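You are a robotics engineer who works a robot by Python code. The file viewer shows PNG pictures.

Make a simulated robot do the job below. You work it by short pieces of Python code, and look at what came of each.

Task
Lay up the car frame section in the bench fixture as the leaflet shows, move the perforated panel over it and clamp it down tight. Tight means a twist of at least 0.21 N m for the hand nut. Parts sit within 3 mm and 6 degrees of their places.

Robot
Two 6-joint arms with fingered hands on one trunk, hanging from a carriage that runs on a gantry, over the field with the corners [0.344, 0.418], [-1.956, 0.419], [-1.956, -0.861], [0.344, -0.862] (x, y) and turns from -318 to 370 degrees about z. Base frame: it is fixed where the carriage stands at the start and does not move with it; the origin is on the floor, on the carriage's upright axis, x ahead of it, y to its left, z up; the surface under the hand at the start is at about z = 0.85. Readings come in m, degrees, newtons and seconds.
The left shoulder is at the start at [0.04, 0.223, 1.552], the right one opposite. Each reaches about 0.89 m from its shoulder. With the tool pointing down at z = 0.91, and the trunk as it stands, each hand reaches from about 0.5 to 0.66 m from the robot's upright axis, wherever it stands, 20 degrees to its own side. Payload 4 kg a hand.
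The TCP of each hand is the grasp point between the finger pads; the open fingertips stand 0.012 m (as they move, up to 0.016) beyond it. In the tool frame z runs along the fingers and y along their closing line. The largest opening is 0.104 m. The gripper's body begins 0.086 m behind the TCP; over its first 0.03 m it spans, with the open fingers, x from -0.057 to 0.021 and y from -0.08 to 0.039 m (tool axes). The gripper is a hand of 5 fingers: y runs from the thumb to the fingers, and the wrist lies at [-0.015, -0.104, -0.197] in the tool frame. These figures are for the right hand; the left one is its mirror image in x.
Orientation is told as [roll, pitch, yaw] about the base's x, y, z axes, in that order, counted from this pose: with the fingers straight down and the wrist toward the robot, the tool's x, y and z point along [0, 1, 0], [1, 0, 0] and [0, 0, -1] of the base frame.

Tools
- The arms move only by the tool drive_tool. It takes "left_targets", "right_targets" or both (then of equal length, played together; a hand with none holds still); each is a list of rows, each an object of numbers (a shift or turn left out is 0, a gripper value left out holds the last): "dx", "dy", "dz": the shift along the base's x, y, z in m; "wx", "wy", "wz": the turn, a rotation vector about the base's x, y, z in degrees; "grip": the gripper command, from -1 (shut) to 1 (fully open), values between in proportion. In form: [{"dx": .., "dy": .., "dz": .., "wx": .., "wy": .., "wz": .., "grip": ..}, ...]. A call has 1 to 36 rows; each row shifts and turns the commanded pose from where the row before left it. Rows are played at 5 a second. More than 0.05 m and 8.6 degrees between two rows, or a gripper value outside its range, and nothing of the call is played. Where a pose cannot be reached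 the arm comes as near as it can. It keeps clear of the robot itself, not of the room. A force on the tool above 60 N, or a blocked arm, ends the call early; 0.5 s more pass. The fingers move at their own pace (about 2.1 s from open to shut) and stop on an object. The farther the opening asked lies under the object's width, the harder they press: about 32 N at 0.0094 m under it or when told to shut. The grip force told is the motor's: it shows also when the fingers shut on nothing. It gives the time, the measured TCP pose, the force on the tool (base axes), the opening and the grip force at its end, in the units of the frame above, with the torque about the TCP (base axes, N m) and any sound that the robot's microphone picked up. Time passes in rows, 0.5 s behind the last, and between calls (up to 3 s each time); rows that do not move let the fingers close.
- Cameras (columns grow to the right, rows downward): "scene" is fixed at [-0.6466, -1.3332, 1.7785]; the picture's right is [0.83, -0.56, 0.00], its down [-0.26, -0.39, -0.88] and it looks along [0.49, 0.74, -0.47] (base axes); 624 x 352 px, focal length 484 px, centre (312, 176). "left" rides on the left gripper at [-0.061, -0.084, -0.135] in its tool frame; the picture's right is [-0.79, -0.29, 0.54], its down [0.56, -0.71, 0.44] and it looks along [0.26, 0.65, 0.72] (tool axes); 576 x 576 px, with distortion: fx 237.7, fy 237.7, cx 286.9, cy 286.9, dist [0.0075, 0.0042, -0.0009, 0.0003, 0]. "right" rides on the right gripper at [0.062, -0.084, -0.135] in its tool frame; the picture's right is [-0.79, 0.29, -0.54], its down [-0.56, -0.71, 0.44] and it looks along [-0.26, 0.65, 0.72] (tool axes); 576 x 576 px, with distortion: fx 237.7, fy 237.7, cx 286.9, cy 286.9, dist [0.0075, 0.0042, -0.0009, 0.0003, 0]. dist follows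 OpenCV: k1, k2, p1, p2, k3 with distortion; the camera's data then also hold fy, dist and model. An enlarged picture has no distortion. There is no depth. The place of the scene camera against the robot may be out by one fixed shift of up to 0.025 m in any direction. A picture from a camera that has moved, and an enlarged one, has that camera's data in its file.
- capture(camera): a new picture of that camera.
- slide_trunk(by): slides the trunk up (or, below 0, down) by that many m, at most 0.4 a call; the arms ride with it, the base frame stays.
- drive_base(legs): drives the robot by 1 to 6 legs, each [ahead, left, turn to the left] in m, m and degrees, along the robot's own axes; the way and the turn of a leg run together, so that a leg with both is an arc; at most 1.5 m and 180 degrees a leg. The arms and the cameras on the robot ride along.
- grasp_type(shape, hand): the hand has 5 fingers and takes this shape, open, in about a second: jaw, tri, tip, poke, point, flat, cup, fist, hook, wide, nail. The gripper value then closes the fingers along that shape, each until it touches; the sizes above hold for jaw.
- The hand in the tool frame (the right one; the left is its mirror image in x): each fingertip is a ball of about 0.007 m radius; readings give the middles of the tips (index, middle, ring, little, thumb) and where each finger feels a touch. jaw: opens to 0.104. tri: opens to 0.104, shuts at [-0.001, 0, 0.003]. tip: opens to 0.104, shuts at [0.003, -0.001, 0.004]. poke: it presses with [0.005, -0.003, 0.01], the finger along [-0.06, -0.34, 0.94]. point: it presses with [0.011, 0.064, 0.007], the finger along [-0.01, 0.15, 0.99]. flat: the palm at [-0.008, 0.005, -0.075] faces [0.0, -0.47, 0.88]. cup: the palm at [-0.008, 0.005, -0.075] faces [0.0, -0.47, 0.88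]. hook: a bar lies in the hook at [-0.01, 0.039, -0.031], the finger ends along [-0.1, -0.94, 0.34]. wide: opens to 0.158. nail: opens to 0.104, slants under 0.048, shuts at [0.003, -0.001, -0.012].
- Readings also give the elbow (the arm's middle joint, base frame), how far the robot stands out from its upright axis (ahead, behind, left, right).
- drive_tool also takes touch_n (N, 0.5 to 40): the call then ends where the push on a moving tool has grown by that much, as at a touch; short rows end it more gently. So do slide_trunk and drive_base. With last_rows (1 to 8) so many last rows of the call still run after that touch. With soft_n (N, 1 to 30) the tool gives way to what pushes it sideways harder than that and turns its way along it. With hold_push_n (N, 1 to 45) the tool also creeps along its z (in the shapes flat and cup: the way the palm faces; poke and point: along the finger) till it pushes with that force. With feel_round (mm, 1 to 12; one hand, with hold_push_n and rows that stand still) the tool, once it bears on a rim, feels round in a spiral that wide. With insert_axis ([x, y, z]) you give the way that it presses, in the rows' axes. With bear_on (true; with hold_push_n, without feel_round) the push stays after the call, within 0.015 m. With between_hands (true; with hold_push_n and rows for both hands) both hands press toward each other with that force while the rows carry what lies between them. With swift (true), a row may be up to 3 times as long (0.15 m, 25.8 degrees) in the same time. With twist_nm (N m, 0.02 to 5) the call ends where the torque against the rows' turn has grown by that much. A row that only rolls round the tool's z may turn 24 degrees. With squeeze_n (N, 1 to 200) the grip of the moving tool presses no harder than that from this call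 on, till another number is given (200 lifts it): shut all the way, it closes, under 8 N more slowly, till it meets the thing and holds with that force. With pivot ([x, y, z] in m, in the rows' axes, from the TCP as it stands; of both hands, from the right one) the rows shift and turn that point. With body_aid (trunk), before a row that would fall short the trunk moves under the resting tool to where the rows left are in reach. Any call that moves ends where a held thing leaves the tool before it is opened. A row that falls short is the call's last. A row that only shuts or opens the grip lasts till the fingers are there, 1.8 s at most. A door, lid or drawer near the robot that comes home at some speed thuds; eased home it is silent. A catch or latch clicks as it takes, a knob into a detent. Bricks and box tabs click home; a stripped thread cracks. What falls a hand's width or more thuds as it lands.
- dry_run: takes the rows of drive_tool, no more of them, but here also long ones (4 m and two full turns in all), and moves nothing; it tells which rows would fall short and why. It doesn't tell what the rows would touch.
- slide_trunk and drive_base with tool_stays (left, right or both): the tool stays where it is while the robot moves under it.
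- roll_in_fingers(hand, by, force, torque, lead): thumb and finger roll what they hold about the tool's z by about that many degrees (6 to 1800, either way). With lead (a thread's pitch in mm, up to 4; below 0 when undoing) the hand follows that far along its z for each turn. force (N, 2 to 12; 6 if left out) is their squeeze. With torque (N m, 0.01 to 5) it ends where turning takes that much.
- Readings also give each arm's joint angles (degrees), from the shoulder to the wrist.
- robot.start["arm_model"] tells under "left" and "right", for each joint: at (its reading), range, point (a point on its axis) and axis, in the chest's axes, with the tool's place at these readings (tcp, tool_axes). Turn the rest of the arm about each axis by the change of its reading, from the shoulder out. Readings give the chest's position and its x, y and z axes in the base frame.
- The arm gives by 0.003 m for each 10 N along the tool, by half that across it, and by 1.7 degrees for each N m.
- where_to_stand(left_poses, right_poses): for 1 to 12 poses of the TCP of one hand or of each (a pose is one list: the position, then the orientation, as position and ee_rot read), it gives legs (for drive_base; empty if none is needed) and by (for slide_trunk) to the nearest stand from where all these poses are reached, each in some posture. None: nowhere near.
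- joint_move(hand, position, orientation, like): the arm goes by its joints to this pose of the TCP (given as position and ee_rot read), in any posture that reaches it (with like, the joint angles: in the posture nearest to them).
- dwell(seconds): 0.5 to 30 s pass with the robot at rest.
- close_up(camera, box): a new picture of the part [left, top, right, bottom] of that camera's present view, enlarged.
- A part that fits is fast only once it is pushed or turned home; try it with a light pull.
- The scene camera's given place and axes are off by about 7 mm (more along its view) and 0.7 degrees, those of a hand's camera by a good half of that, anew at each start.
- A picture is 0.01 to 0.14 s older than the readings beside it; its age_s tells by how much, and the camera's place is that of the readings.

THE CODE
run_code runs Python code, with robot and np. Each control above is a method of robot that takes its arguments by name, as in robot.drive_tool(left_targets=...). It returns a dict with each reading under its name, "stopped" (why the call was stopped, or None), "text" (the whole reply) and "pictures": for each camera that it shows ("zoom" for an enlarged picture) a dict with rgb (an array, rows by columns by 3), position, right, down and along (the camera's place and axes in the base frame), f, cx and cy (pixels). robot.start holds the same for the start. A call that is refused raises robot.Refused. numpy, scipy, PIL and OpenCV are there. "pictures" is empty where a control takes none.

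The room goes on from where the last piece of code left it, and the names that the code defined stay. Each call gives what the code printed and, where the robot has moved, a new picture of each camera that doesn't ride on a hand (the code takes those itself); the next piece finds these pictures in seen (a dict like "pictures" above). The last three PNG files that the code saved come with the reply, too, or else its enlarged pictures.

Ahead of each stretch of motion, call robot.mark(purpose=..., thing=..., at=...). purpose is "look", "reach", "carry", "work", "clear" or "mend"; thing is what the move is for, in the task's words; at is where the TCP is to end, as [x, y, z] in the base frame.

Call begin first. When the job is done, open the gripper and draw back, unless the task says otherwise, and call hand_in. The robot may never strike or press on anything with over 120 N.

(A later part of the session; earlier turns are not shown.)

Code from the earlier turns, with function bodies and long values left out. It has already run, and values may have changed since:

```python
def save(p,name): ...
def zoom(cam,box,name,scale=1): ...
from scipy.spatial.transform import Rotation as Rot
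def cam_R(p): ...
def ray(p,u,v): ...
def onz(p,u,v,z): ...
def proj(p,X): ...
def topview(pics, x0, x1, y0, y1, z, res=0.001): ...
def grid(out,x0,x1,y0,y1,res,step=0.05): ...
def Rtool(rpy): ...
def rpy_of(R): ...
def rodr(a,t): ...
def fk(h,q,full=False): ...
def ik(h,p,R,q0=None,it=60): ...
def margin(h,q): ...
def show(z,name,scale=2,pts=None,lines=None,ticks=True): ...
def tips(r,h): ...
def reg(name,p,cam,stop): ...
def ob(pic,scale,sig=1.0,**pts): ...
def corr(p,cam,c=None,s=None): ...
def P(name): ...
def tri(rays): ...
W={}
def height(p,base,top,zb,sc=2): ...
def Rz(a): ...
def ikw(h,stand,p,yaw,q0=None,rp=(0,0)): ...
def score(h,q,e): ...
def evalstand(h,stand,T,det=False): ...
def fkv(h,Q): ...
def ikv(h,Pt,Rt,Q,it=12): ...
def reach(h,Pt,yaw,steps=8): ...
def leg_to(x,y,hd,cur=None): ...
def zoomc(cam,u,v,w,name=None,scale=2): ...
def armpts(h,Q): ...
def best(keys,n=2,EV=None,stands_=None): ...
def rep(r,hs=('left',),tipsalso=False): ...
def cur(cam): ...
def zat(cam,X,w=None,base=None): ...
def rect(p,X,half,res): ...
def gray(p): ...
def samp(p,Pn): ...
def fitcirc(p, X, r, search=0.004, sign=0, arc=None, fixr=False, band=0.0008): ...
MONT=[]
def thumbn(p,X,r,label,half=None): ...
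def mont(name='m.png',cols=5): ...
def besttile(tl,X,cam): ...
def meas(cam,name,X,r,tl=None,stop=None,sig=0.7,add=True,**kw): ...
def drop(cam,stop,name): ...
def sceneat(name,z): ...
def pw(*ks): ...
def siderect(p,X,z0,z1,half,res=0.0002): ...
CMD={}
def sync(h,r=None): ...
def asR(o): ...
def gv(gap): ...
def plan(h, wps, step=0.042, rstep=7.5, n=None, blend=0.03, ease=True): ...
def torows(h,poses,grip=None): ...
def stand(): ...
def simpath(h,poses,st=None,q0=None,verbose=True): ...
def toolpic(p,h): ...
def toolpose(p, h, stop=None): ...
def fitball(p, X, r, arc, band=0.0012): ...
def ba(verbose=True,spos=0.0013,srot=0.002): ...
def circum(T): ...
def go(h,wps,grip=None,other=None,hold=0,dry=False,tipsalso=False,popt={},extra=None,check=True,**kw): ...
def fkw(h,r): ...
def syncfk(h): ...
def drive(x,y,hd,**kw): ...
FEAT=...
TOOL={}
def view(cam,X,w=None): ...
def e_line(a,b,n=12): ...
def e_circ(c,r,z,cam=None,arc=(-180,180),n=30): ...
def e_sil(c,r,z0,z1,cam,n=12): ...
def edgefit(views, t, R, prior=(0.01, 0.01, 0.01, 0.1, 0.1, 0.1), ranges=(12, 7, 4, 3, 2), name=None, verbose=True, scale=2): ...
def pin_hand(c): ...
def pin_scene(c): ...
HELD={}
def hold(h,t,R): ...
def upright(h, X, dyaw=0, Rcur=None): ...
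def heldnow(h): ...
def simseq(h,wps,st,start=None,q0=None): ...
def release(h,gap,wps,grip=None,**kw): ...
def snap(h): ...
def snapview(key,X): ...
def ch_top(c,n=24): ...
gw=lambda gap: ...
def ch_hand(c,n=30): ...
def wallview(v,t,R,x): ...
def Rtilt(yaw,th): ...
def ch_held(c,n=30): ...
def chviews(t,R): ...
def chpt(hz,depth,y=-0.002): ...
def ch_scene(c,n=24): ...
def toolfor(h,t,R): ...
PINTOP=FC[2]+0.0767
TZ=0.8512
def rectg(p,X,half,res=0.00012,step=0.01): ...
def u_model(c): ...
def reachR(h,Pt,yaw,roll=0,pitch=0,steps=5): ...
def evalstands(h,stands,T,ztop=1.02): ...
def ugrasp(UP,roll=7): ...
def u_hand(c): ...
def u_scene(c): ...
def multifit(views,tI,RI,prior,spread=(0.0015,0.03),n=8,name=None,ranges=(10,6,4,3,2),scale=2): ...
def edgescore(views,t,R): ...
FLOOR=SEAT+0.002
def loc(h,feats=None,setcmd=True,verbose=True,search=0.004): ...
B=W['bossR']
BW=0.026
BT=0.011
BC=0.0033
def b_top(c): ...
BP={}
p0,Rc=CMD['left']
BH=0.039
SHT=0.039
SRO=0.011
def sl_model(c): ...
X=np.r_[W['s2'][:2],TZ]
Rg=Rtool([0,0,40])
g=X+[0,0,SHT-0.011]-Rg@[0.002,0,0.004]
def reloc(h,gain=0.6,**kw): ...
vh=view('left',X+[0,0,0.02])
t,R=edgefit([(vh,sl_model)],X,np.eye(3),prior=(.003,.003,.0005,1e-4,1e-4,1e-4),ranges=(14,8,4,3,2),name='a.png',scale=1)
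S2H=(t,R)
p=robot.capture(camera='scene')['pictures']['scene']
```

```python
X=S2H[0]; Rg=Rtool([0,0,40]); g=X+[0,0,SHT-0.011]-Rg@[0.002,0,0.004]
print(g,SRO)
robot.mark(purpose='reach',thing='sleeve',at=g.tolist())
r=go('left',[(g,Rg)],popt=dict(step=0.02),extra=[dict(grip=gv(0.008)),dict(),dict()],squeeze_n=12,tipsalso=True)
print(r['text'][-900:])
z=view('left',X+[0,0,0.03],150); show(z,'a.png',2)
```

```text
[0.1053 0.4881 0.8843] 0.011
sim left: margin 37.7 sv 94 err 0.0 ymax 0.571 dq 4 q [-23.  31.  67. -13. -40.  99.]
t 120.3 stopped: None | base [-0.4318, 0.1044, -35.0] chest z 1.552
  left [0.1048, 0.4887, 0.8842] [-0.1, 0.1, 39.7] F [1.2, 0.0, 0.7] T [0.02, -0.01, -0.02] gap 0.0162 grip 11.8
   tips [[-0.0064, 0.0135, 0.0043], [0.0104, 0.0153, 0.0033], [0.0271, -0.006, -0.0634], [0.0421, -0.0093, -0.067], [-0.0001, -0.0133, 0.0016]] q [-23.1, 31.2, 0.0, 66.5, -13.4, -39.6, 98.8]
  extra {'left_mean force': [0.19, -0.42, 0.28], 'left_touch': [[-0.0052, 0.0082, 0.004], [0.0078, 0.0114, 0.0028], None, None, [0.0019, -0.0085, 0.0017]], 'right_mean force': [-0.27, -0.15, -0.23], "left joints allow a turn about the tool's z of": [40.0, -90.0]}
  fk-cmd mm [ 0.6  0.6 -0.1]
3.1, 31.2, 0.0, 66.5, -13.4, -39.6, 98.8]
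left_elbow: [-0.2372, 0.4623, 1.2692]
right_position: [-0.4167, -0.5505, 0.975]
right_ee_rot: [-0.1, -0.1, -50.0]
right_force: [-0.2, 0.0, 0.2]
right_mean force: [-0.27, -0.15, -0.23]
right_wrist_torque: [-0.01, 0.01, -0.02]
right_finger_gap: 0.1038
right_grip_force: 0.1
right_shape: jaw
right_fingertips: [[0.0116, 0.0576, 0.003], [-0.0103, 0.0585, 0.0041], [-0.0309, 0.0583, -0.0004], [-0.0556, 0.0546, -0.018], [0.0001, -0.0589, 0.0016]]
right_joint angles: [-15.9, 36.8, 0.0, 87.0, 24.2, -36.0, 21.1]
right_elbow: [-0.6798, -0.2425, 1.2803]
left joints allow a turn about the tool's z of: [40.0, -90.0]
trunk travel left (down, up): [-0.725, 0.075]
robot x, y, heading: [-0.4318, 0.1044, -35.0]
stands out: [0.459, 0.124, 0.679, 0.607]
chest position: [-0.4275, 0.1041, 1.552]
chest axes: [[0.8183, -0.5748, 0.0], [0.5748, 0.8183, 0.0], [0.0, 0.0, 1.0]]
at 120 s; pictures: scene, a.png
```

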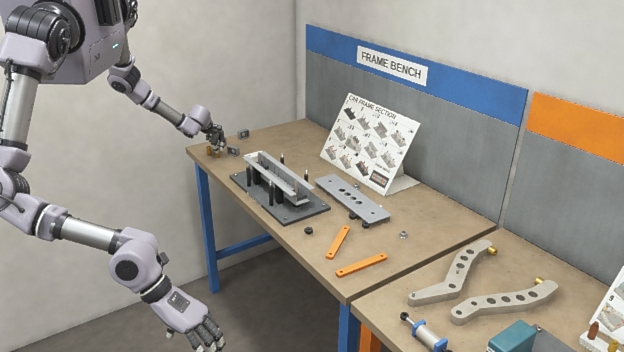

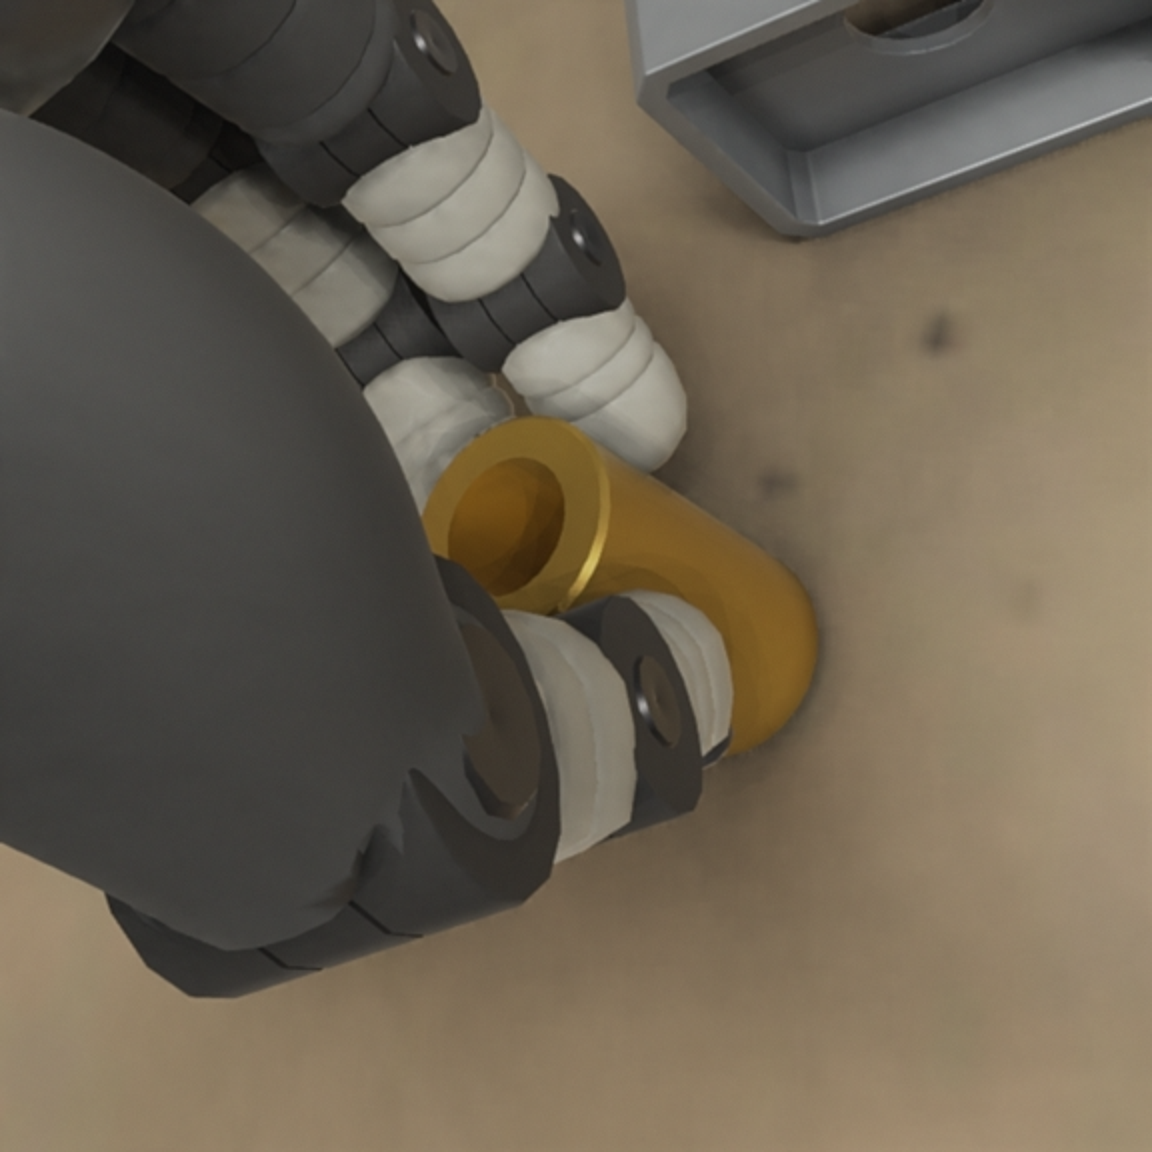

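```python
TOOL['left']=(CMD['left'][0].copy(),CMD['left'][1].copy())
hold('left',S2H[0]*[1,1,0]+[0,0,TZ],np.eye(3))
bR=W['bossR']; print(bR, W['bossL'])
Rp=Rtool([0,0,-82]); hv=np.array([bR[0],bR[1],PINTOP+0.009])-Rp@HELD['left'][0]
c=CMD['left'][0]
wps=[(c+[0,0,0.05],Rtool([0,0,40])),([0.115,0.39,1.02],Rtool([0,0,28])),([hv[0],hv[1]+0.05,1.03],Rtool([0,0,-75])),(hv,Rp)]
print(hv); go('left',wps,dry=True)
print(simseq('left',wps,stand())[0])
```

```text
held [0.002  0.     0.0331] axis in tool [ 0. -0. -1.]
[ 0.1589 -0.0575  0.8939] [0.1586 0.2124 0.8939]
[ 0.1569 -0.0578  1.0127]
sim left: margin 12.3 sv 99 err 0.0 ymax 0.601 dq 11 q [ 22.   1.  72.  29. -70. -51.]
21 rows; every row is in reach
left fingertips at the last pose, as now bent (base frame): [[0.15, -0.071, 1.008], [0.167, -0.071, 1.009], [0.181, -0.048, 1.075], [0.196, -0.043, 1.08], [0.154, -0.044, 1.01]]
m 12 sv 99 e  0 y0.60 dq 11
at 120 s; pictures: scene
```

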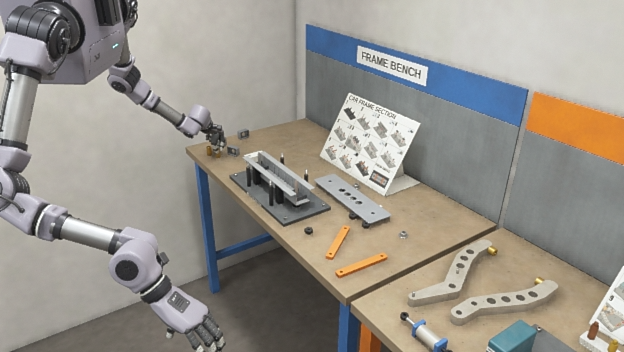

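```python
robot.mark(purpose='carry',thing='sleeve',at=hv.tolist())
r=go('left',wps,tipsalso=True)
MONT.clear(); tp,tR=loc('left',setcmd=False); mont()
t0,R0s=heldnow('left'); print(t0)
z=view('left',t0+[0,0,0.012],110)
tS,RS=multifit([(z,sl_model)],t0,R0s,prior=(0.002,0.002,0.002,0.05,0.05,1e-4),name='a.png')
show(z,'b.png',2,pts=[[bR[0],bR[1],PINTOP]])
```

```text
sim left: margin 12.3 sv 99 err 0.0 ymax 0.601 dq 11 q [ 22.   1.  72.  29. -70. -51.]
t 125.0 stopped: None | base [-0.4318, 0.1044, -35.0] chest z 1.552
  left [0.1575, -0.0595, 1.012] [0.4, 0.0, -82.0] F [0.6, 0.4, -0.6] T [0.01, 0.02, 0.01] gap 0.0166 grip 12.1
   tips [[-0.007, 0.0126, 0.0028], [0.0104, 0.0153, 0.0033], [0.0269, -0.0041, -0.0647], [0.0433, -0.0061, -0.0707], [-0.0009, -0.0134, 0.0017]] q [22.4, 1.1, 0.0, 72.0, 28.9, -69.5, -51.5]
  extra {'left_touch': [[-0.0054, 0.0096, 0.0032], [0.0084, 0.0097, 0.0026], None, None, [0.0017, -0.0099, 0.0023]], "left joints allow a turn about the tool's z of": [50.0, -50.0]}
  fk-cmd mm [ 0.1 -2.1 -0.3]
loc left [('scNR', 0.5), ('stNR', 0.2), ('pnL', 0.7), ('nut1', 0.4), ('b1F', 0.4), ('b1N', 0.4), ('b2F', 0.5)] 
  corr [ 0.7 -0.2  0.8] [-0.04  0.07 -0.01] tool [ 0.1577 -0.0602  1.0127] [  0.23  -0.02 -81.96] -cmd [ 0.7 -2.4 -0. ] [ 0.23 -0.02  0.04]
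[ 0.1598 -0.06    0.9796]
scores [391.3, 391.0, 344.8, 286.6, 284.6, 284.2, 221.1, 204.8]
fit t [ 0.1594 -0.0592  0.9807] rpy [  -3.08    0.65 -122.  ] inl ['53/84'] sd [0.09 0.1  0.22] [0.1  0.09 0.01]
at 125 s; pictures: scene, m.png, a.png, b.png
```

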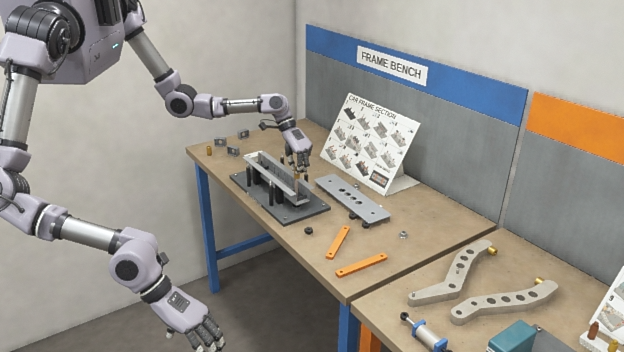

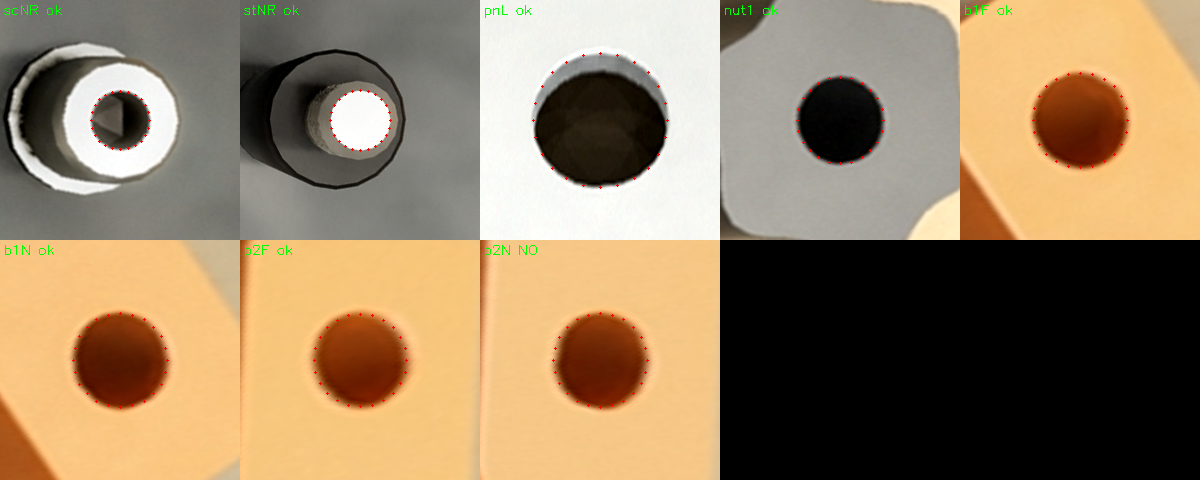

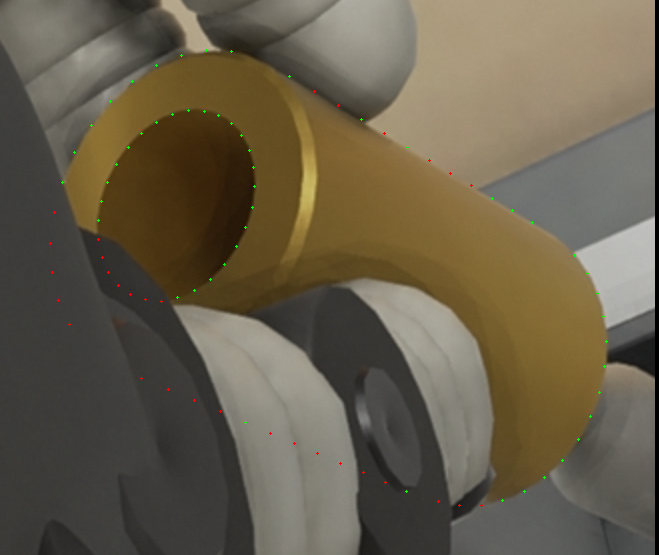

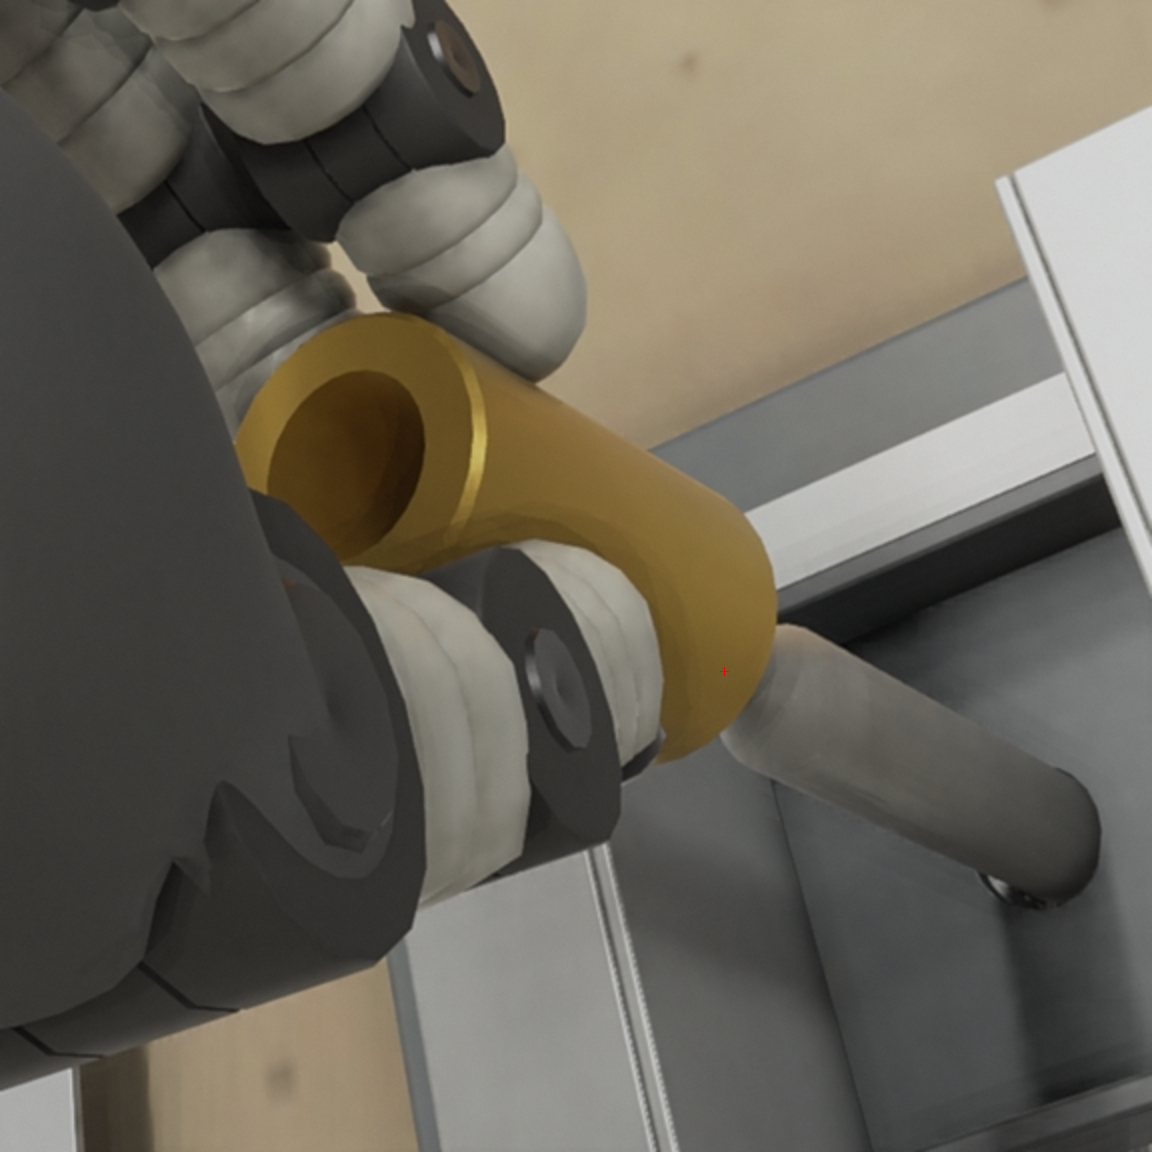

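```python
tS2,RS2=edgefit([(z,sl_model)],t0,R0s,prior=(0.0007,0.0007,0.0003,0.01,0.01,1e-4),name='a.png')
def pin_up(c): return e_sil((0,0),0.006,0.006,0.058,c,20)+[e_circ((0,0),0.006,0.0025,c,(-70,70),12)]
tP,RP=edgefit([(z,pin_up)],np.array([bR[0],bR[1],FLOOR]),np.eye(3),prior=(0.001,0.001,0.0003,0.005,0.005,1e-4),name='b.png')
print(tP+RP@[0,0,0.07], tS2, tS, RS[:,2],RS2[:,2])
```

```text
fit t [ 0.1601 -0.0599  0.9795] rpy [   0.44    0.21 -121.96] inl ['31/84'] sd [0.08 0.08 0.21] [0.12 0.14 0.01]
fit t [ 0.1589 -0.0576  0.8998] rpy [0.1  0.06 0.  ] inl ['40/52'] sd [0.09 0.1  0.28] [0.2  0.19 0.01]
[ 0.159  -0.0577  0.9698] [ 0.1601 -0.0599  0.9795] [ 0.1594 -0.0592  0.9807] [ 0.0395 -0.038   0.9985] [-0.0084  0.0009  1.    ]
at 125 s; pictures: a.png, b.png
```

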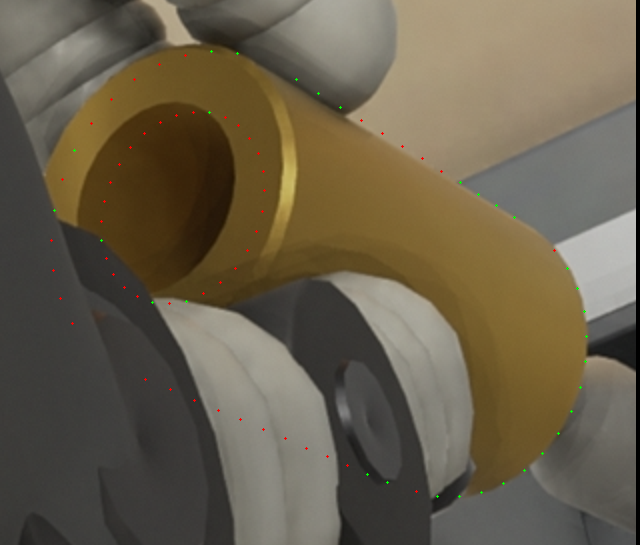

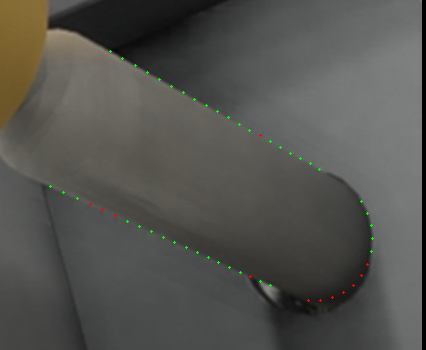

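```python
d=(tS+RS@[0,0,0.02])-z['position']; d/=np.linalg.norm(d)
for dz in (0,-0.0006,-0.0012):
    t1=tS+d*dz/d[2]; t,R=edgefit([(z,sl_model)],t1,RS,prior=(0.001,0.001,0.00005,0.03,0.03,1e-4),ranges=(3,2,2)); print(edgescore([(z,sl_model)],t,R),R[:,2],t+R@[0,0,0.028])
print(tp+tR@[0.0015,0.0,0.0035])
```

```text
fit t [ 0.1594 -0.0592  0.9807] rpy [  -3.1     0.65 -122.  ] inl ['53/84'] sd [0.04 0.05 0.05] [0.08 0.07 0.01]
390.90892522319734 [ 0.04   -0.0382  0.9985] [ 0.1605 -0.0603  1.0087]
fit t [ 0.1596 -0.0594  0.9801] rpy [  -3.28    0.7  -122.  ] inl ['50/84'] sd [0.04 0.04 0.05] [0.08 0.07 0.01]
388.7181212854051 [ 0.0421 -0.0406  0.9983] [ 0.1608 -0.0606  1.0081]
fit t [ 0.1598 -0.0597  0.9795] rpy [  -3.56    0.83 -122.  ] inl ['44/84'] sd [0.04 0.04 0.05] [0.09 0.07 0.01]
380.8557077014233 [ 0.0451 -0.0452  0.998 ] [ 0.1611 -0.0609  1.0075]
[ 0.1592 -0.06    1.0092]
at 125 s; pictures: none, as the robot has not moved
```

```python
CMD['left']=[tp.copy(),tR.copy()]; TOOL['left']=(tp,tR)
hold('left',np.array([0.1595,-0.0593,0.9804]),RS)
ax=np.array([0.1590,-0.0576])
p1,R1=upright('left',[*ax,PINTOP+0.002]); p2,_=upright('left',[*ax,FLOOR+0.0005])
print(p1,p2,rpy_of(R1))
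robot.mark(purpose='carry',thing='sleeve',at=p2.tolist())
r=go('left',[(p1,R1),(p2,R1)],popt=dict(step=0.005,blend=0.001,rstep=2),touch_n=7,tipsalso=True)
print(r['text'][:300])
z=view('left',[*ax,0.925],130); show(z,'a.png',2)
```

```text
held [ 0.0018 -0.0007  0.0323] axis in tool [ 0.0377  0.0436 -0.9983]
[ 0.1559 -0.0573  1.0049] [ 0.1559 -0.0573  0.9327] [  2.1651  -2.4985 -82.0004]
sim left: margin 12.2 sv 78 err 0.0 ymax 0.272 dq 2 q [ 25.   2.  54.  36. -54. -63.]
t 129.2 stopped: stopped in row 18 (left hand): the force on the tool changed by as much as was asked; the commanded pose now lies on the row's line, as far along as the tool got | base [-0.4318, 0.1044, -35.0] chest z 1.5519
  left [0.1545, -0.0545, 0.9362] [2.1, -2.6, -82.0] F [-0.3, -0.9, 1.0] T [-0.01, -0.02, 0.0] gap 0.0154 grip 12.2
   tips [[-0.0064, 0.013, 0.0045], [0.0104, 0.0153, 0.0033], [0.0269, -0.0041, -0.0647], [0.0433, -0.0061, -0.0707], [-0.0009, -0.0134, 0.0017]] q [23.6, 1.9, 0.0, 55.9, 35.6, -54.5, -62.5]
  extra {'left_touch': [[-0.0044, 0.0086, 0.0031], [0.0081, 0.01, 0.0033], None, None, [0.0009, -0.0096, 0.003]], "left joints allow a turn about the tool's z of": [30.0, -80.0], 'stopped in row 18 (left hand)': "the force on the tool changed by as much as was asked; the commanded pose now lies on the row's line, as far along as the tool got"}
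time_s: 129.2
left_position: [0.1545, -0.0545, 0.9362]
left_ee_rot: [2.1, -2.6, -82.0]
left_force: [-0.3, -0.9, 1.0]
left_wrist_torque: [-0.01, -0.02, 0.0]
left_finger_gap: 0.0154
left_grip_force: 12.2
left_shape: tri
left_fingertips: [[-0.0064, 0.013, 0.0045], [0.0104, 0.0153, 0.0033], [0.0269, -0.
at 129 s; pictures: scene, a.png
```

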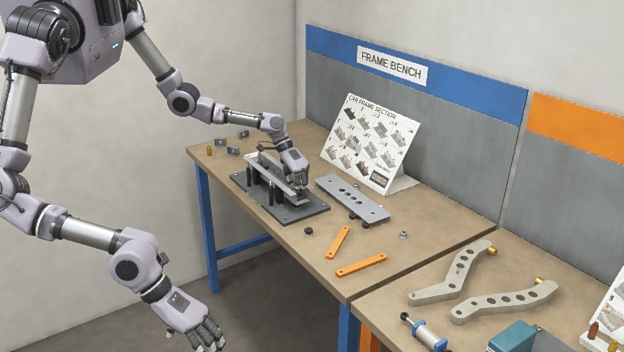

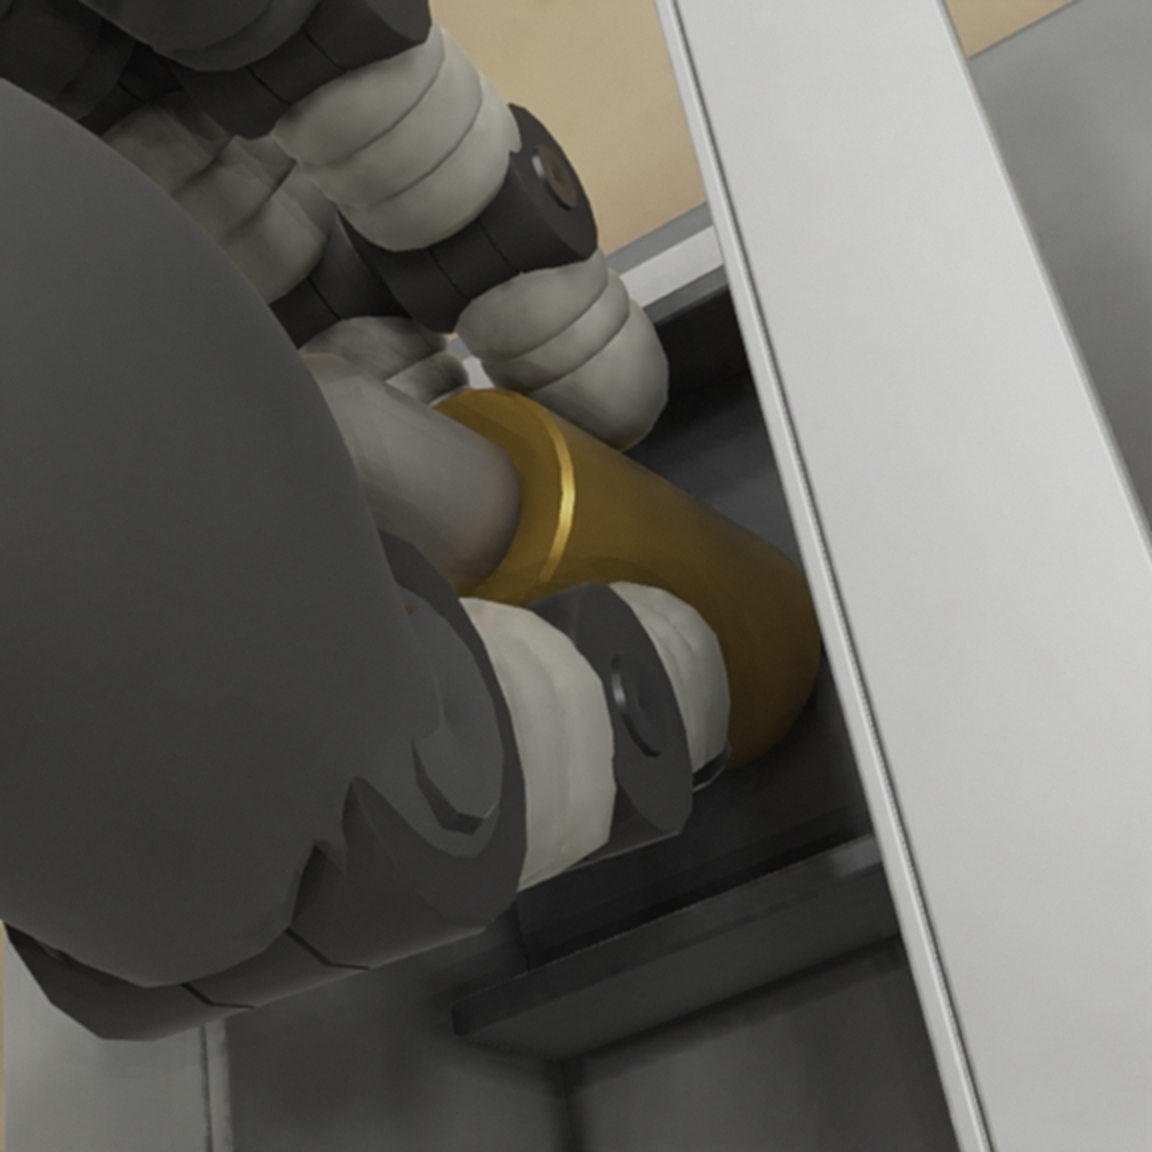

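```python
FEAT.pop('s1',None)
s1=W['s1']; c=CMD['left'][0]
for yw in (30,40,50):
    Rg=Rtool([0,0,yw]); hv=np.array([s1[0],s1[1],0.922])-Rg@[0.002,0,0]
    wps=[(c+[0,0,0.055],CMD['left'][1]),([0.15,c[1]+0.06,1.01],Rtool([0,0,-72])),([0.11,0.39,1.0],Rtool([0,0,yw-12])),(hv+[0,0,0.03],Rg),(hv,Rg)]
    print(yw,simseq('left',wps,stand())[0],simseq('left',wps+[(hv-[0,0,0.04],Rg)],stand())[0])
```

```text
30 m 13 sv 75 e  0 y0.63 dq 11 m 13 sv 59 e  0 y0.63 dq 11
40 m 13 sv 96 e  0 y0.62 dq 11 m 13 sv 81 e  0 y0.62 dq 11
50 m 13 sv 97 e  0 y0.61 dq 11 m 13 sv 97 e  0 y0.61 dq 12
at 129 s; pictures: none, as the robot has not moved
```

```python
Rg=Rtool([0,0,40]); hv=np.array([s1[0],s1[1],0.922])-Rg@[0.002,0,0]
wps=[(c+[0,0,0.055],CMD['left'][1]),([0.15,c[1]+0.06,1.012],Rtool([0,0,-72])),([0.11,0.39,1.005],Rtool([0,0,28])),(hv+[0,0,0.03],Rg),(hv,Rg)]
robot.mark(purpose='reach',thing='second sleeve',at=hv.tolist())
r=release('left',0.036,wps,popt=dict(blend=0.02))
tp,tR=reloc('left')
z=view('left',[s1[0],s1[1],0.872],96)
S1H=multifit([(z,sl_model)],np.array([s1[0],s1[1],TZ]),np.eye(3),prior=(0.003,0.003,0.0004,1e-4,1e-4,1e-4),name='a.png')
zs=view('scene',[0.159,-0.057,0.93]); show(zs,'b.png',2)
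```

```text
sim left: margin 12.8 sv 96 err 0.0 ymax 0.625 dq 11 q [-36.  39.  77.  -9. -40. 106.]
t 135.3 stopped: None | base [-0.4318, 0.1044, -35.0] chest z 1.552
  left [0.0841, 0.5331, 0.9225] [0.0, 0.2, 40.0] F [0.0, -0.2, -0.4] T [-0.02, -0.02, -0.02] gap 0.0367 grip 0.0
  extra {"left joints allow a turn about the tool's z of": [30.0, -120.0]}
loc left [] 
  corr [0. 0. 0.] [0. 0. 0.] tool [0.0824 0.5323 0.9229] [ 0.02  0.23 39.87] -cmd [-0.4 -0.3  0.9] [ 0.02  0.23 -0.13]
scores [385.3, 385.0, 384.7, 384.1, 383.2, 381.8, 369.3, 137.4]
fit t [0.0809 0.5327 0.8534] rpy [-0. -0.  0.] inl ['61/84'] sd [0.03 0.1  0.17] [0.01 0.01 0.01]
at 135 s; pictures: scene, a.png, b.png
```

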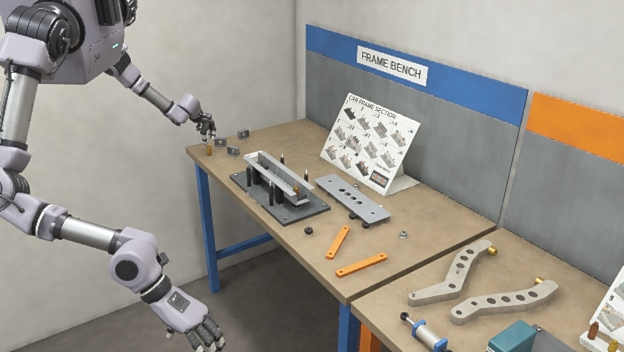

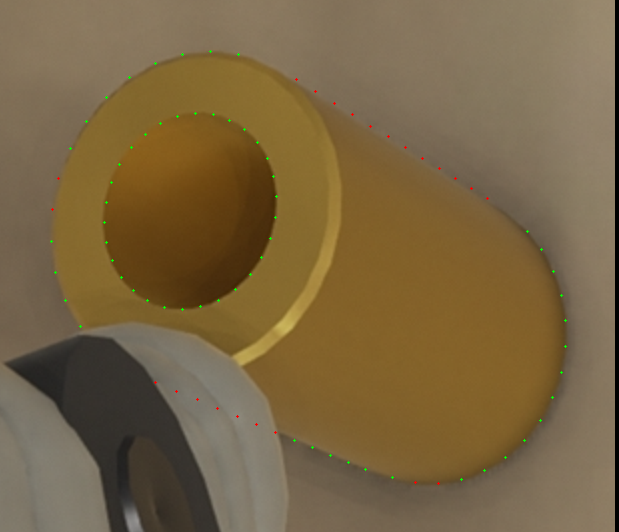

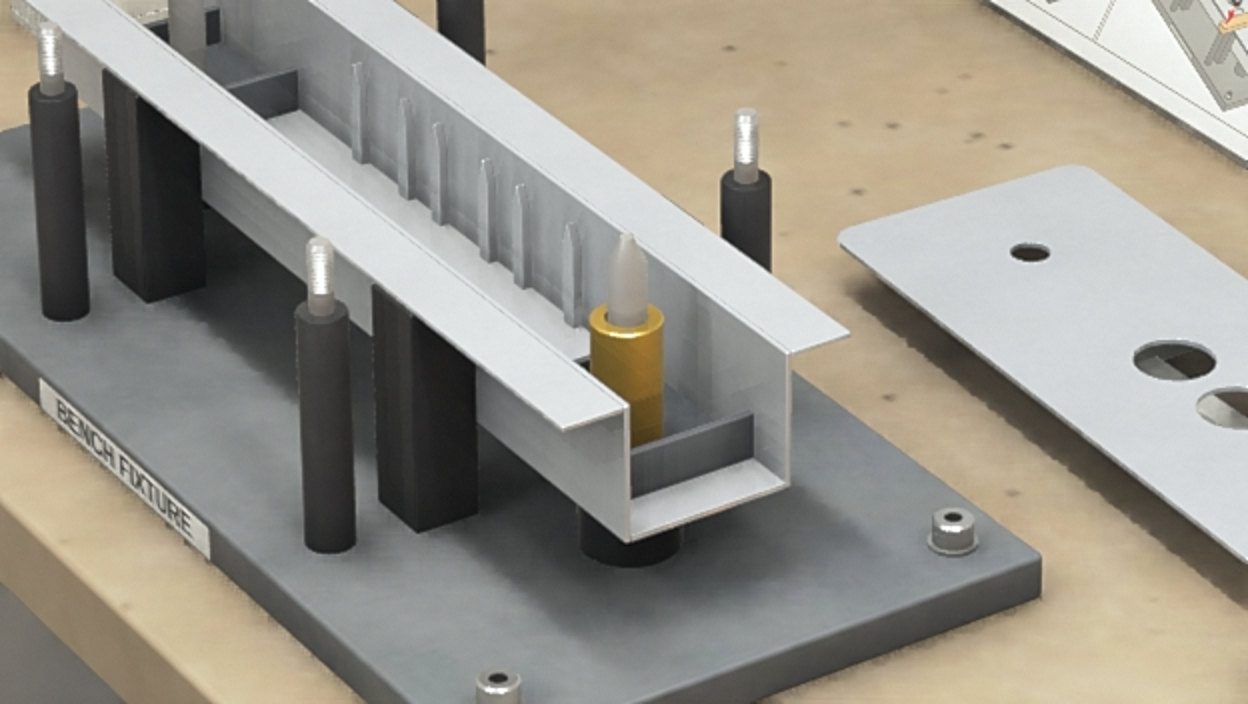

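```python
d=(S1H[0]+[0,0,0.025])-z['position']; X=S1H[0]+d*(0.8522-S1H[0][2])/d[2]; print(X)
g=X+[0,0,SHT-0.0115]-Rg@[0.002,0,0.004]
robot.mark(purpose='reach',thing='second sleeve',at=g.tolist())
r=go('left',[(g,Rg)],popt=dict(step=0.02),extra=[dict(grip=gv(0.008)),dict()],tipsalso=True)
TOOL['left']=(CMD['left'][0].copy(),CMD['left'][1].copy()); hold('left',X*[1,1,0]+[0,0,TZ],np.eye(3))
bL=W['bossL']; Rp=Rtool([0,0,-80]); hv=np.array([bL[0],bL[1],PINTOP+0.009])-Rp@HELD['left'][0]; c=CMD['left'][0]
wps=[(c+[0,0,0.05],Rtool([0,0,40])),([0.10,0.40,1.02],Rtool([0,0,28])),([hv[0]-0.005,hv[1]+0.03,1.03],Rtool([0,0,-72])),(hv,Rp)]
go('left',wps,dry=True); print(simseq('left',wps+[(hv-[0,0,0.08],Rp)],stand())[0])
z=view('left',X+[0,0,0.03],150); show(z,'a.png',1)
```

```text
[0.081  0.5334 0.8522]
sim left: margin 31.6 sv 82 err 0.0 ymax 0.596 dq 4 q [-28.  34.  65. -13. -34. 104.]
t 138.2 stopped: None | base [-0.4318, 0.1044, -35.0] chest z 1.552
  left [0.0806, 0.5317, 0.8825] [0.0, 0.1, 40.0] F [0.4, -1.1, -0.7] T [0.02, 0.01, -0.01] gap 0.0163 grip 11.7
   tips [[-0.0074, 0.0137, 0.0038], [0.0094, 0.0148, 0.0031], [0.0272, -0.0059, -0.0633], [0.0421, -0.0101, -0.0683], [0.0005, -0.0139, 0.0025]] q [-28.3, 33.8, 0.0, 64.9, -13.3, -34.4, 103.4]
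  extra {'left_mean force': [0.23, -0.46, -0.01], 'left_touch': [[-0.004, 0.0086, 0.0035], [0.0086, 0.0103, 0.0023], None, None, [0.0003, -0.0092, 0.0023]], 'right_mean force': [0.0, -0.31, -0.01], "left joints allow a turn about the tool's z of": [20.0, -100.0]}
  fk-cmd mm [-0.4 -0.4 -1.4]
held [ 0.002  -0.      0.0325] axis in tool [-0.  0. -1.]
sim left: margin 25.9 sv 76 err 0.0 ymax 0.621 dq 13 q [ -5.  39.  92.  67. -61. -52.]
21 rows; every row is in reach
left fingertips at the last pose, as now bent (base frame): [[0.151, 0.198, 1.007], [0.168, 0.199, 1.008], [0.181, 0.223, 1.075], [0.195, 0.229, 1.079], [0.153, 0.226, 1.009]]
m 26 sv 76 e  0 y0.62 dq 13
at 138 s; pictures: scene, a.png
```

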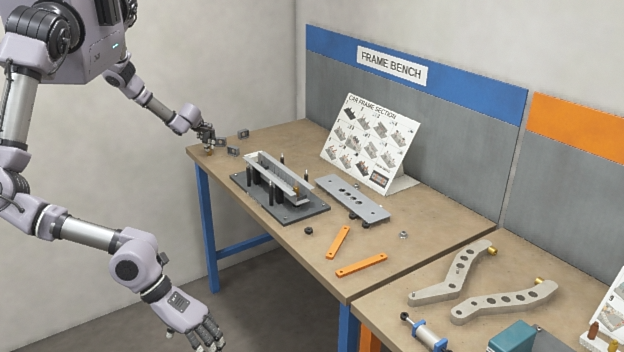

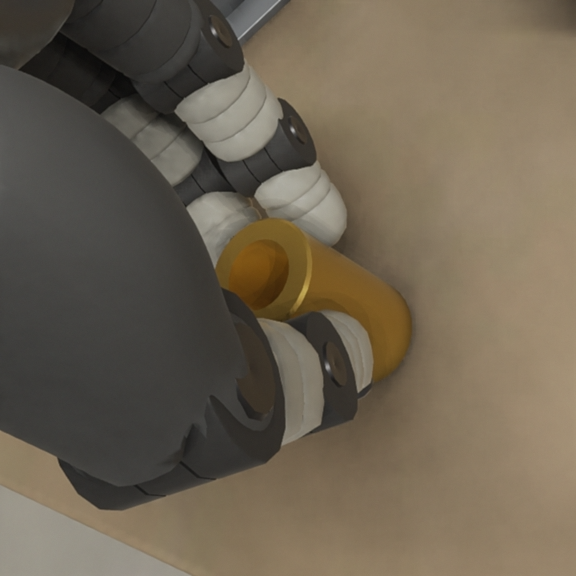

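```python
robot.mark(purpose='carry',thing='second sleeve',at=hv.tolist())
r=go('left',wps)
MONT.clear(); tp,tR=loc('left',setcmd=False); MONT.clear()
t0,R0s=heldnow('left'); print(t0)
z=view('left',t0+[0,0,0.005],120)
tS,RS=multifit([(z,sl_model)],t0,R0s,prior=(0.002,0.002,0.001,0.05,0.05,1e-4),name='a.png',n=14)
tP,RP=edgefit([(z,pin_up)],np.array([bL[0],bL[1],FLOOR]),np.eye(3),prior=(0.001,0.001,0.0003,0.005,0.005,1e-4),name='b.png')
print(tP+RP@[0,0,0.07],RS[:,2])
```

```text
sim left: margin 25.9 sv 76 err 0.0 ymax 0.621 dq 13 q [ -5.  39.  92.  67. -61. -52.]
t 143.0 stopped: None | base [-0.4318, 0.1044, -35.0] chest z 1.552
  left [0.1562, 0.2115, 1.0106] [0.1, 0.0, -80.0] F [-0.2, -0.6, -1.0] T [-0.02, 0.02, -0.02] gap 0.0162 grip 11.9
  extra {'left_touch': [[-0.0041, 0.0092, 0.0034], [0.0097, 0.0098, 0.0033], None, None, [0.0012, -0.0093, 0.0021]], "left joints allow a turn about the tool's z of": [80.0, -200.0]}
  fk-cmd mm [-0.2 -0.2 -0.9]
loc left [('scNL', 0.3), ('stNL', 0.1), ('stFR', 0.2), ('stNR', 0.1), ('nut1', 0.2)] 
  corr [-0.1  0.5  1.1] [-0.08  0.03  0.1 ] tool [0.1557 0.2111 1.0115] [ -0.07  -0.02 -79.96] -cmd [-1.  -1.  -0.7] [-0.07 -0.02  0.04]
[0.1576 0.2114 0.979 ]
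scores [371.9, 371.9, 371.6, 371.4, 371.1, 371.0, 370.7, 370.5, 357.0, 283.4, 240.2, 218.3, 213.3, 200.0]
fit t [0.1579 0.2122 0.9805] rpy [  -1.03    1.76 -119.98] inl ['54/84'] sd [0.1  0.1  0.24] [0.1  0.09 0.01]
fit t [0.1582 0.2129 0.8998] rpy [ 0.05 -0.01 -0.  ] inl ['44/52'] sd [0.1  0.1  0.28] [0.18 0.19 0.01]
[0.1582 0.2128 0.9698] [ 0.0003 -0.0356  0.9994]
at 143 s; pictures: scene, a.png, b.png
```

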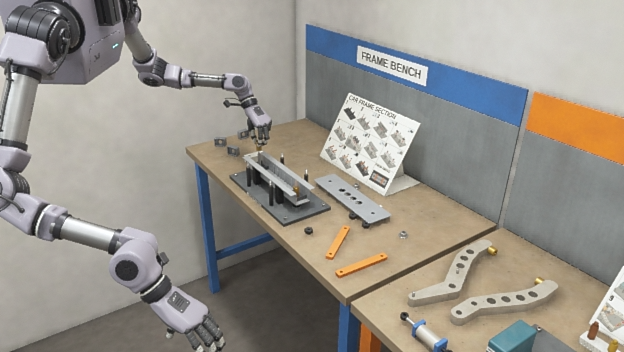

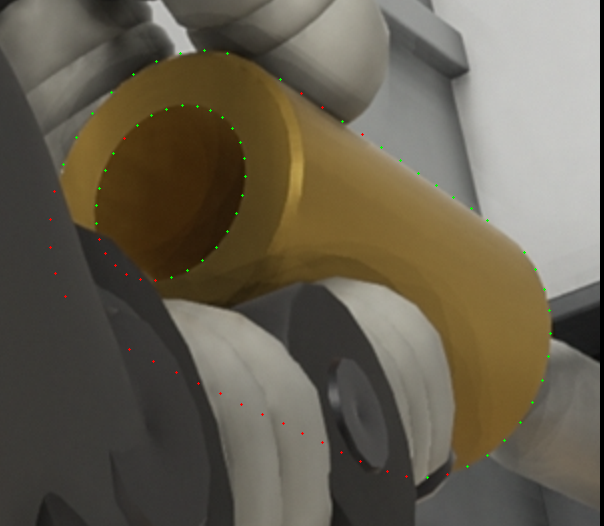

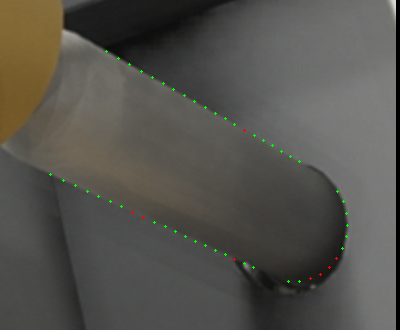

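```python
CMD['left']=[tp.copy(),tR.copy()]; TOOL['left']=(tp,tR)
hold('left',tS+[0.0001,-0.0001,-0.0003],RS)
ax=np.array([0.1584,0.2126])
p1,R1=upright('left',[*ax,PINTOP+0.002]); p2,_=upright('left',[*ax,FLOOR+0.0000])
print(p1,p2,rpy_of(R1))
robot.mark(purpose='carry',thing='second sleeve',at=p2.tolist())
r=go('left',[(p1,R1),(p2,R1)],popt=dict(step=0.005,blend=0.001,rstep=2),touch_n=7)
z=view('left',[*ax,0.925],130); show(z,'a.png',1)
zs=view('scene',[0.159,0.17,0.93]); show(zs,'b.png',2)
print(BP, BT,BW,BH,BC)
```

```text
held [ 0.0025 -0.0006  0.0313] axis in tool [-0.0071  0.0355 -0.9993]
[0.156  0.2127 1.004 ] [0.156  0.2127 0.9313] [ -0.4074  -2.0337 -79.9545]
sim left: margin 42.4 sv 85 err 0.0 ymax 0.522 dq 2 q [  2.  31.  72.  70. -58. -70.]
t 147.3 stopped: stopped in row 18 (left hand): the force on the tool changed by as much as was asked; the commanded pose now lies on the row's line, as far along as the tool got | base [-0.4318, 0.1044, -35.0] chest z 1.5519
  left [0.1553, 0.2138, 0.9339] [-0.1, -1.9, -80.0] F [0.6, 0.6, 0.2] T [0.04, -0.03, 0.03] gap 0.0168 grip 12.2
  extra {'left_touch': [[-0.004, 0.008, 0.0028], [0.0088, 0.0102, 0.0031], None, None, [0.0004, -0.0087, 0.0021]], "left joints allow a turn about the tool's z of": [60.0, -220.0], 'stopped in row 18 (left hand)': "the force on the tool changed by as much as was asked; the commanded pose now lies on the row's line, as far along as the tool got"}
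{2: (array([0.1697, 0.4759, 0.8512]), array([[ 0.9107, -0.4132, -0.    ],
       [ 0.4132,  0.9107,  0.    ],
       [ 0.    , -0.    ,  1.    ]])), 1: (array([0.1634, 0.5971, 0.8512]), array([[ 0.646 , -0.7633, -0.    ],
       [ 0.7633,  0.646 , -0.    ],
       [ 0.    ,  0.    ,  1.    ]])), 3: (array([0.2919, 0.6186, 0.8512]), array([[ 0.1386,  0.9904,  0.    ],
       [-0.9904,  0.1386, -0.    ],
       [-0.    , -0.    ,  1.    ]]))} 0.011 0.026 0.039 0.0033
at 147 s; pictures: scene, a.png, b.png
```

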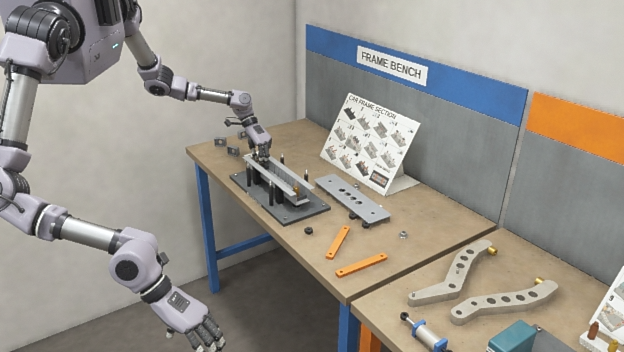

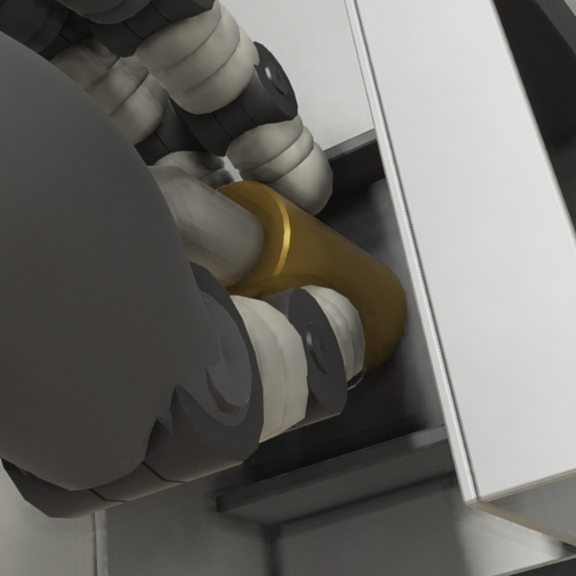

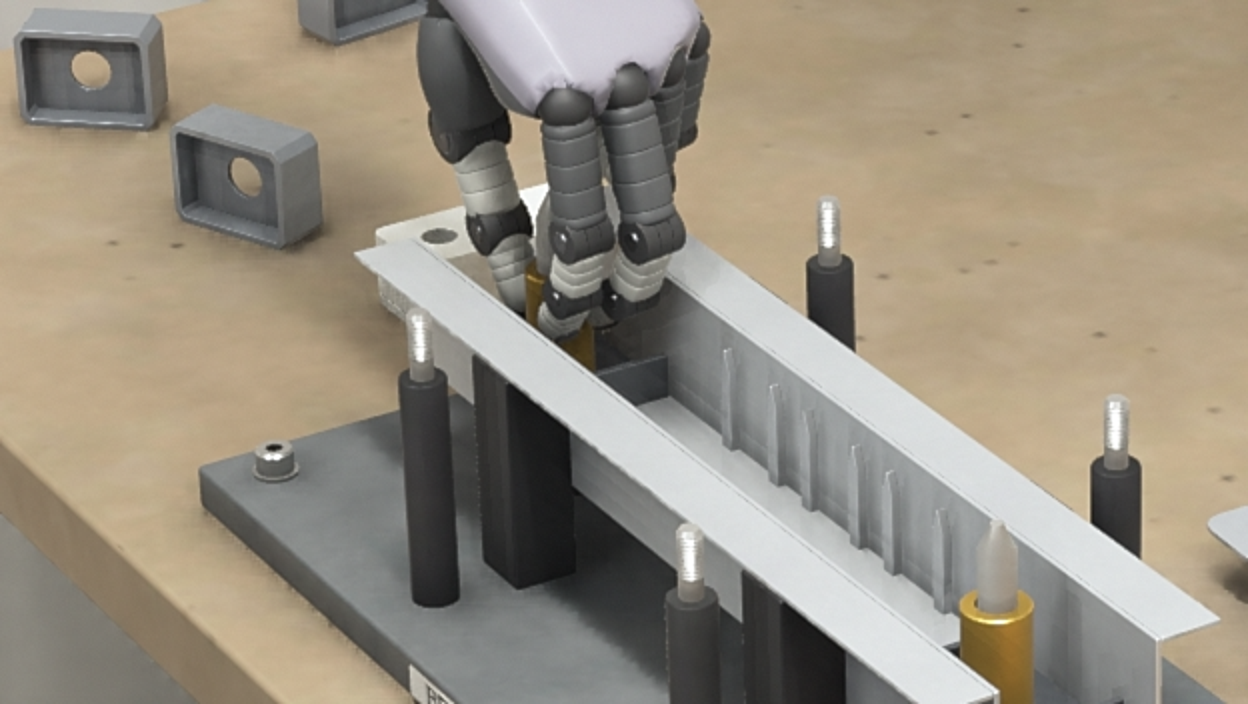

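```python
c=CMD['left'][0]; Rc=CMD['left'][1]
def byaw(k): R=BP[k][1]; return np.degrees(np.arctan2(R[1,0],R[0,0]))
SL={'L':np.array([0.1587,0.1274]),'M':np.array([0.1588,0.0774]),'R':np.array([0.1589,0.0274])}
for k in (2,1):
    yw=byaw(k); Rg=Rtool([0,0,yw]); hv=BP[k][0]*[1,1,0]+[0,0,0.925]-Rg@[0.001,0,0]
    wps=[(c+[0,0,0.055],Rc),([0.155,c[1]+0.05,1.008],Rtool([0,0,-70])),([0.16,0.39,1.0],Rtool([0,0,yw-10])),(hv+[0,0,0.03],Rg),(hv,Rg),(hv-[0,0,0.037],Rg)]
    s_,q,ps=simseq('left',wps,stand()); print(k,yw,s_)
    for sl in SL:
        w2=[(ps[0]+[0,0,0.06],Rg),([0.16,0.38,1.02],Rtool([0,0,yw-15])),([0.16,SL[sl][1]+0.04,1.02],Rtool([0,0,-85])),([*SL[sl],0.99],Rtool([0,0,-90])),([*SL[sl],0.936],None)]
        print('  ',sl,simseq('left',w2,stand(),ps,q)[0])
```

```text
2 24.403585693583718 m 37 sv 70 e  0 y0.60 dq 13
   L m 32 sv 81 e  0 y0.60 dq 12
   M m 27 sv 81 e  0 y0.60 dq 12
   R m 21 sv 81 e  0 y0.60 dq 12
1 49.76023601640937 m 36 sv 55 e  0 y0.60 dq 16
   L m 32 sv 72 e  0 y0.60 dq 15
   M m 27 sv 72 e  0 y0.60 dq 15
   R m 21 sv 72 e  0 y0.60 dq 15
at 147 s; pictures: none, as the robot has not moved
```

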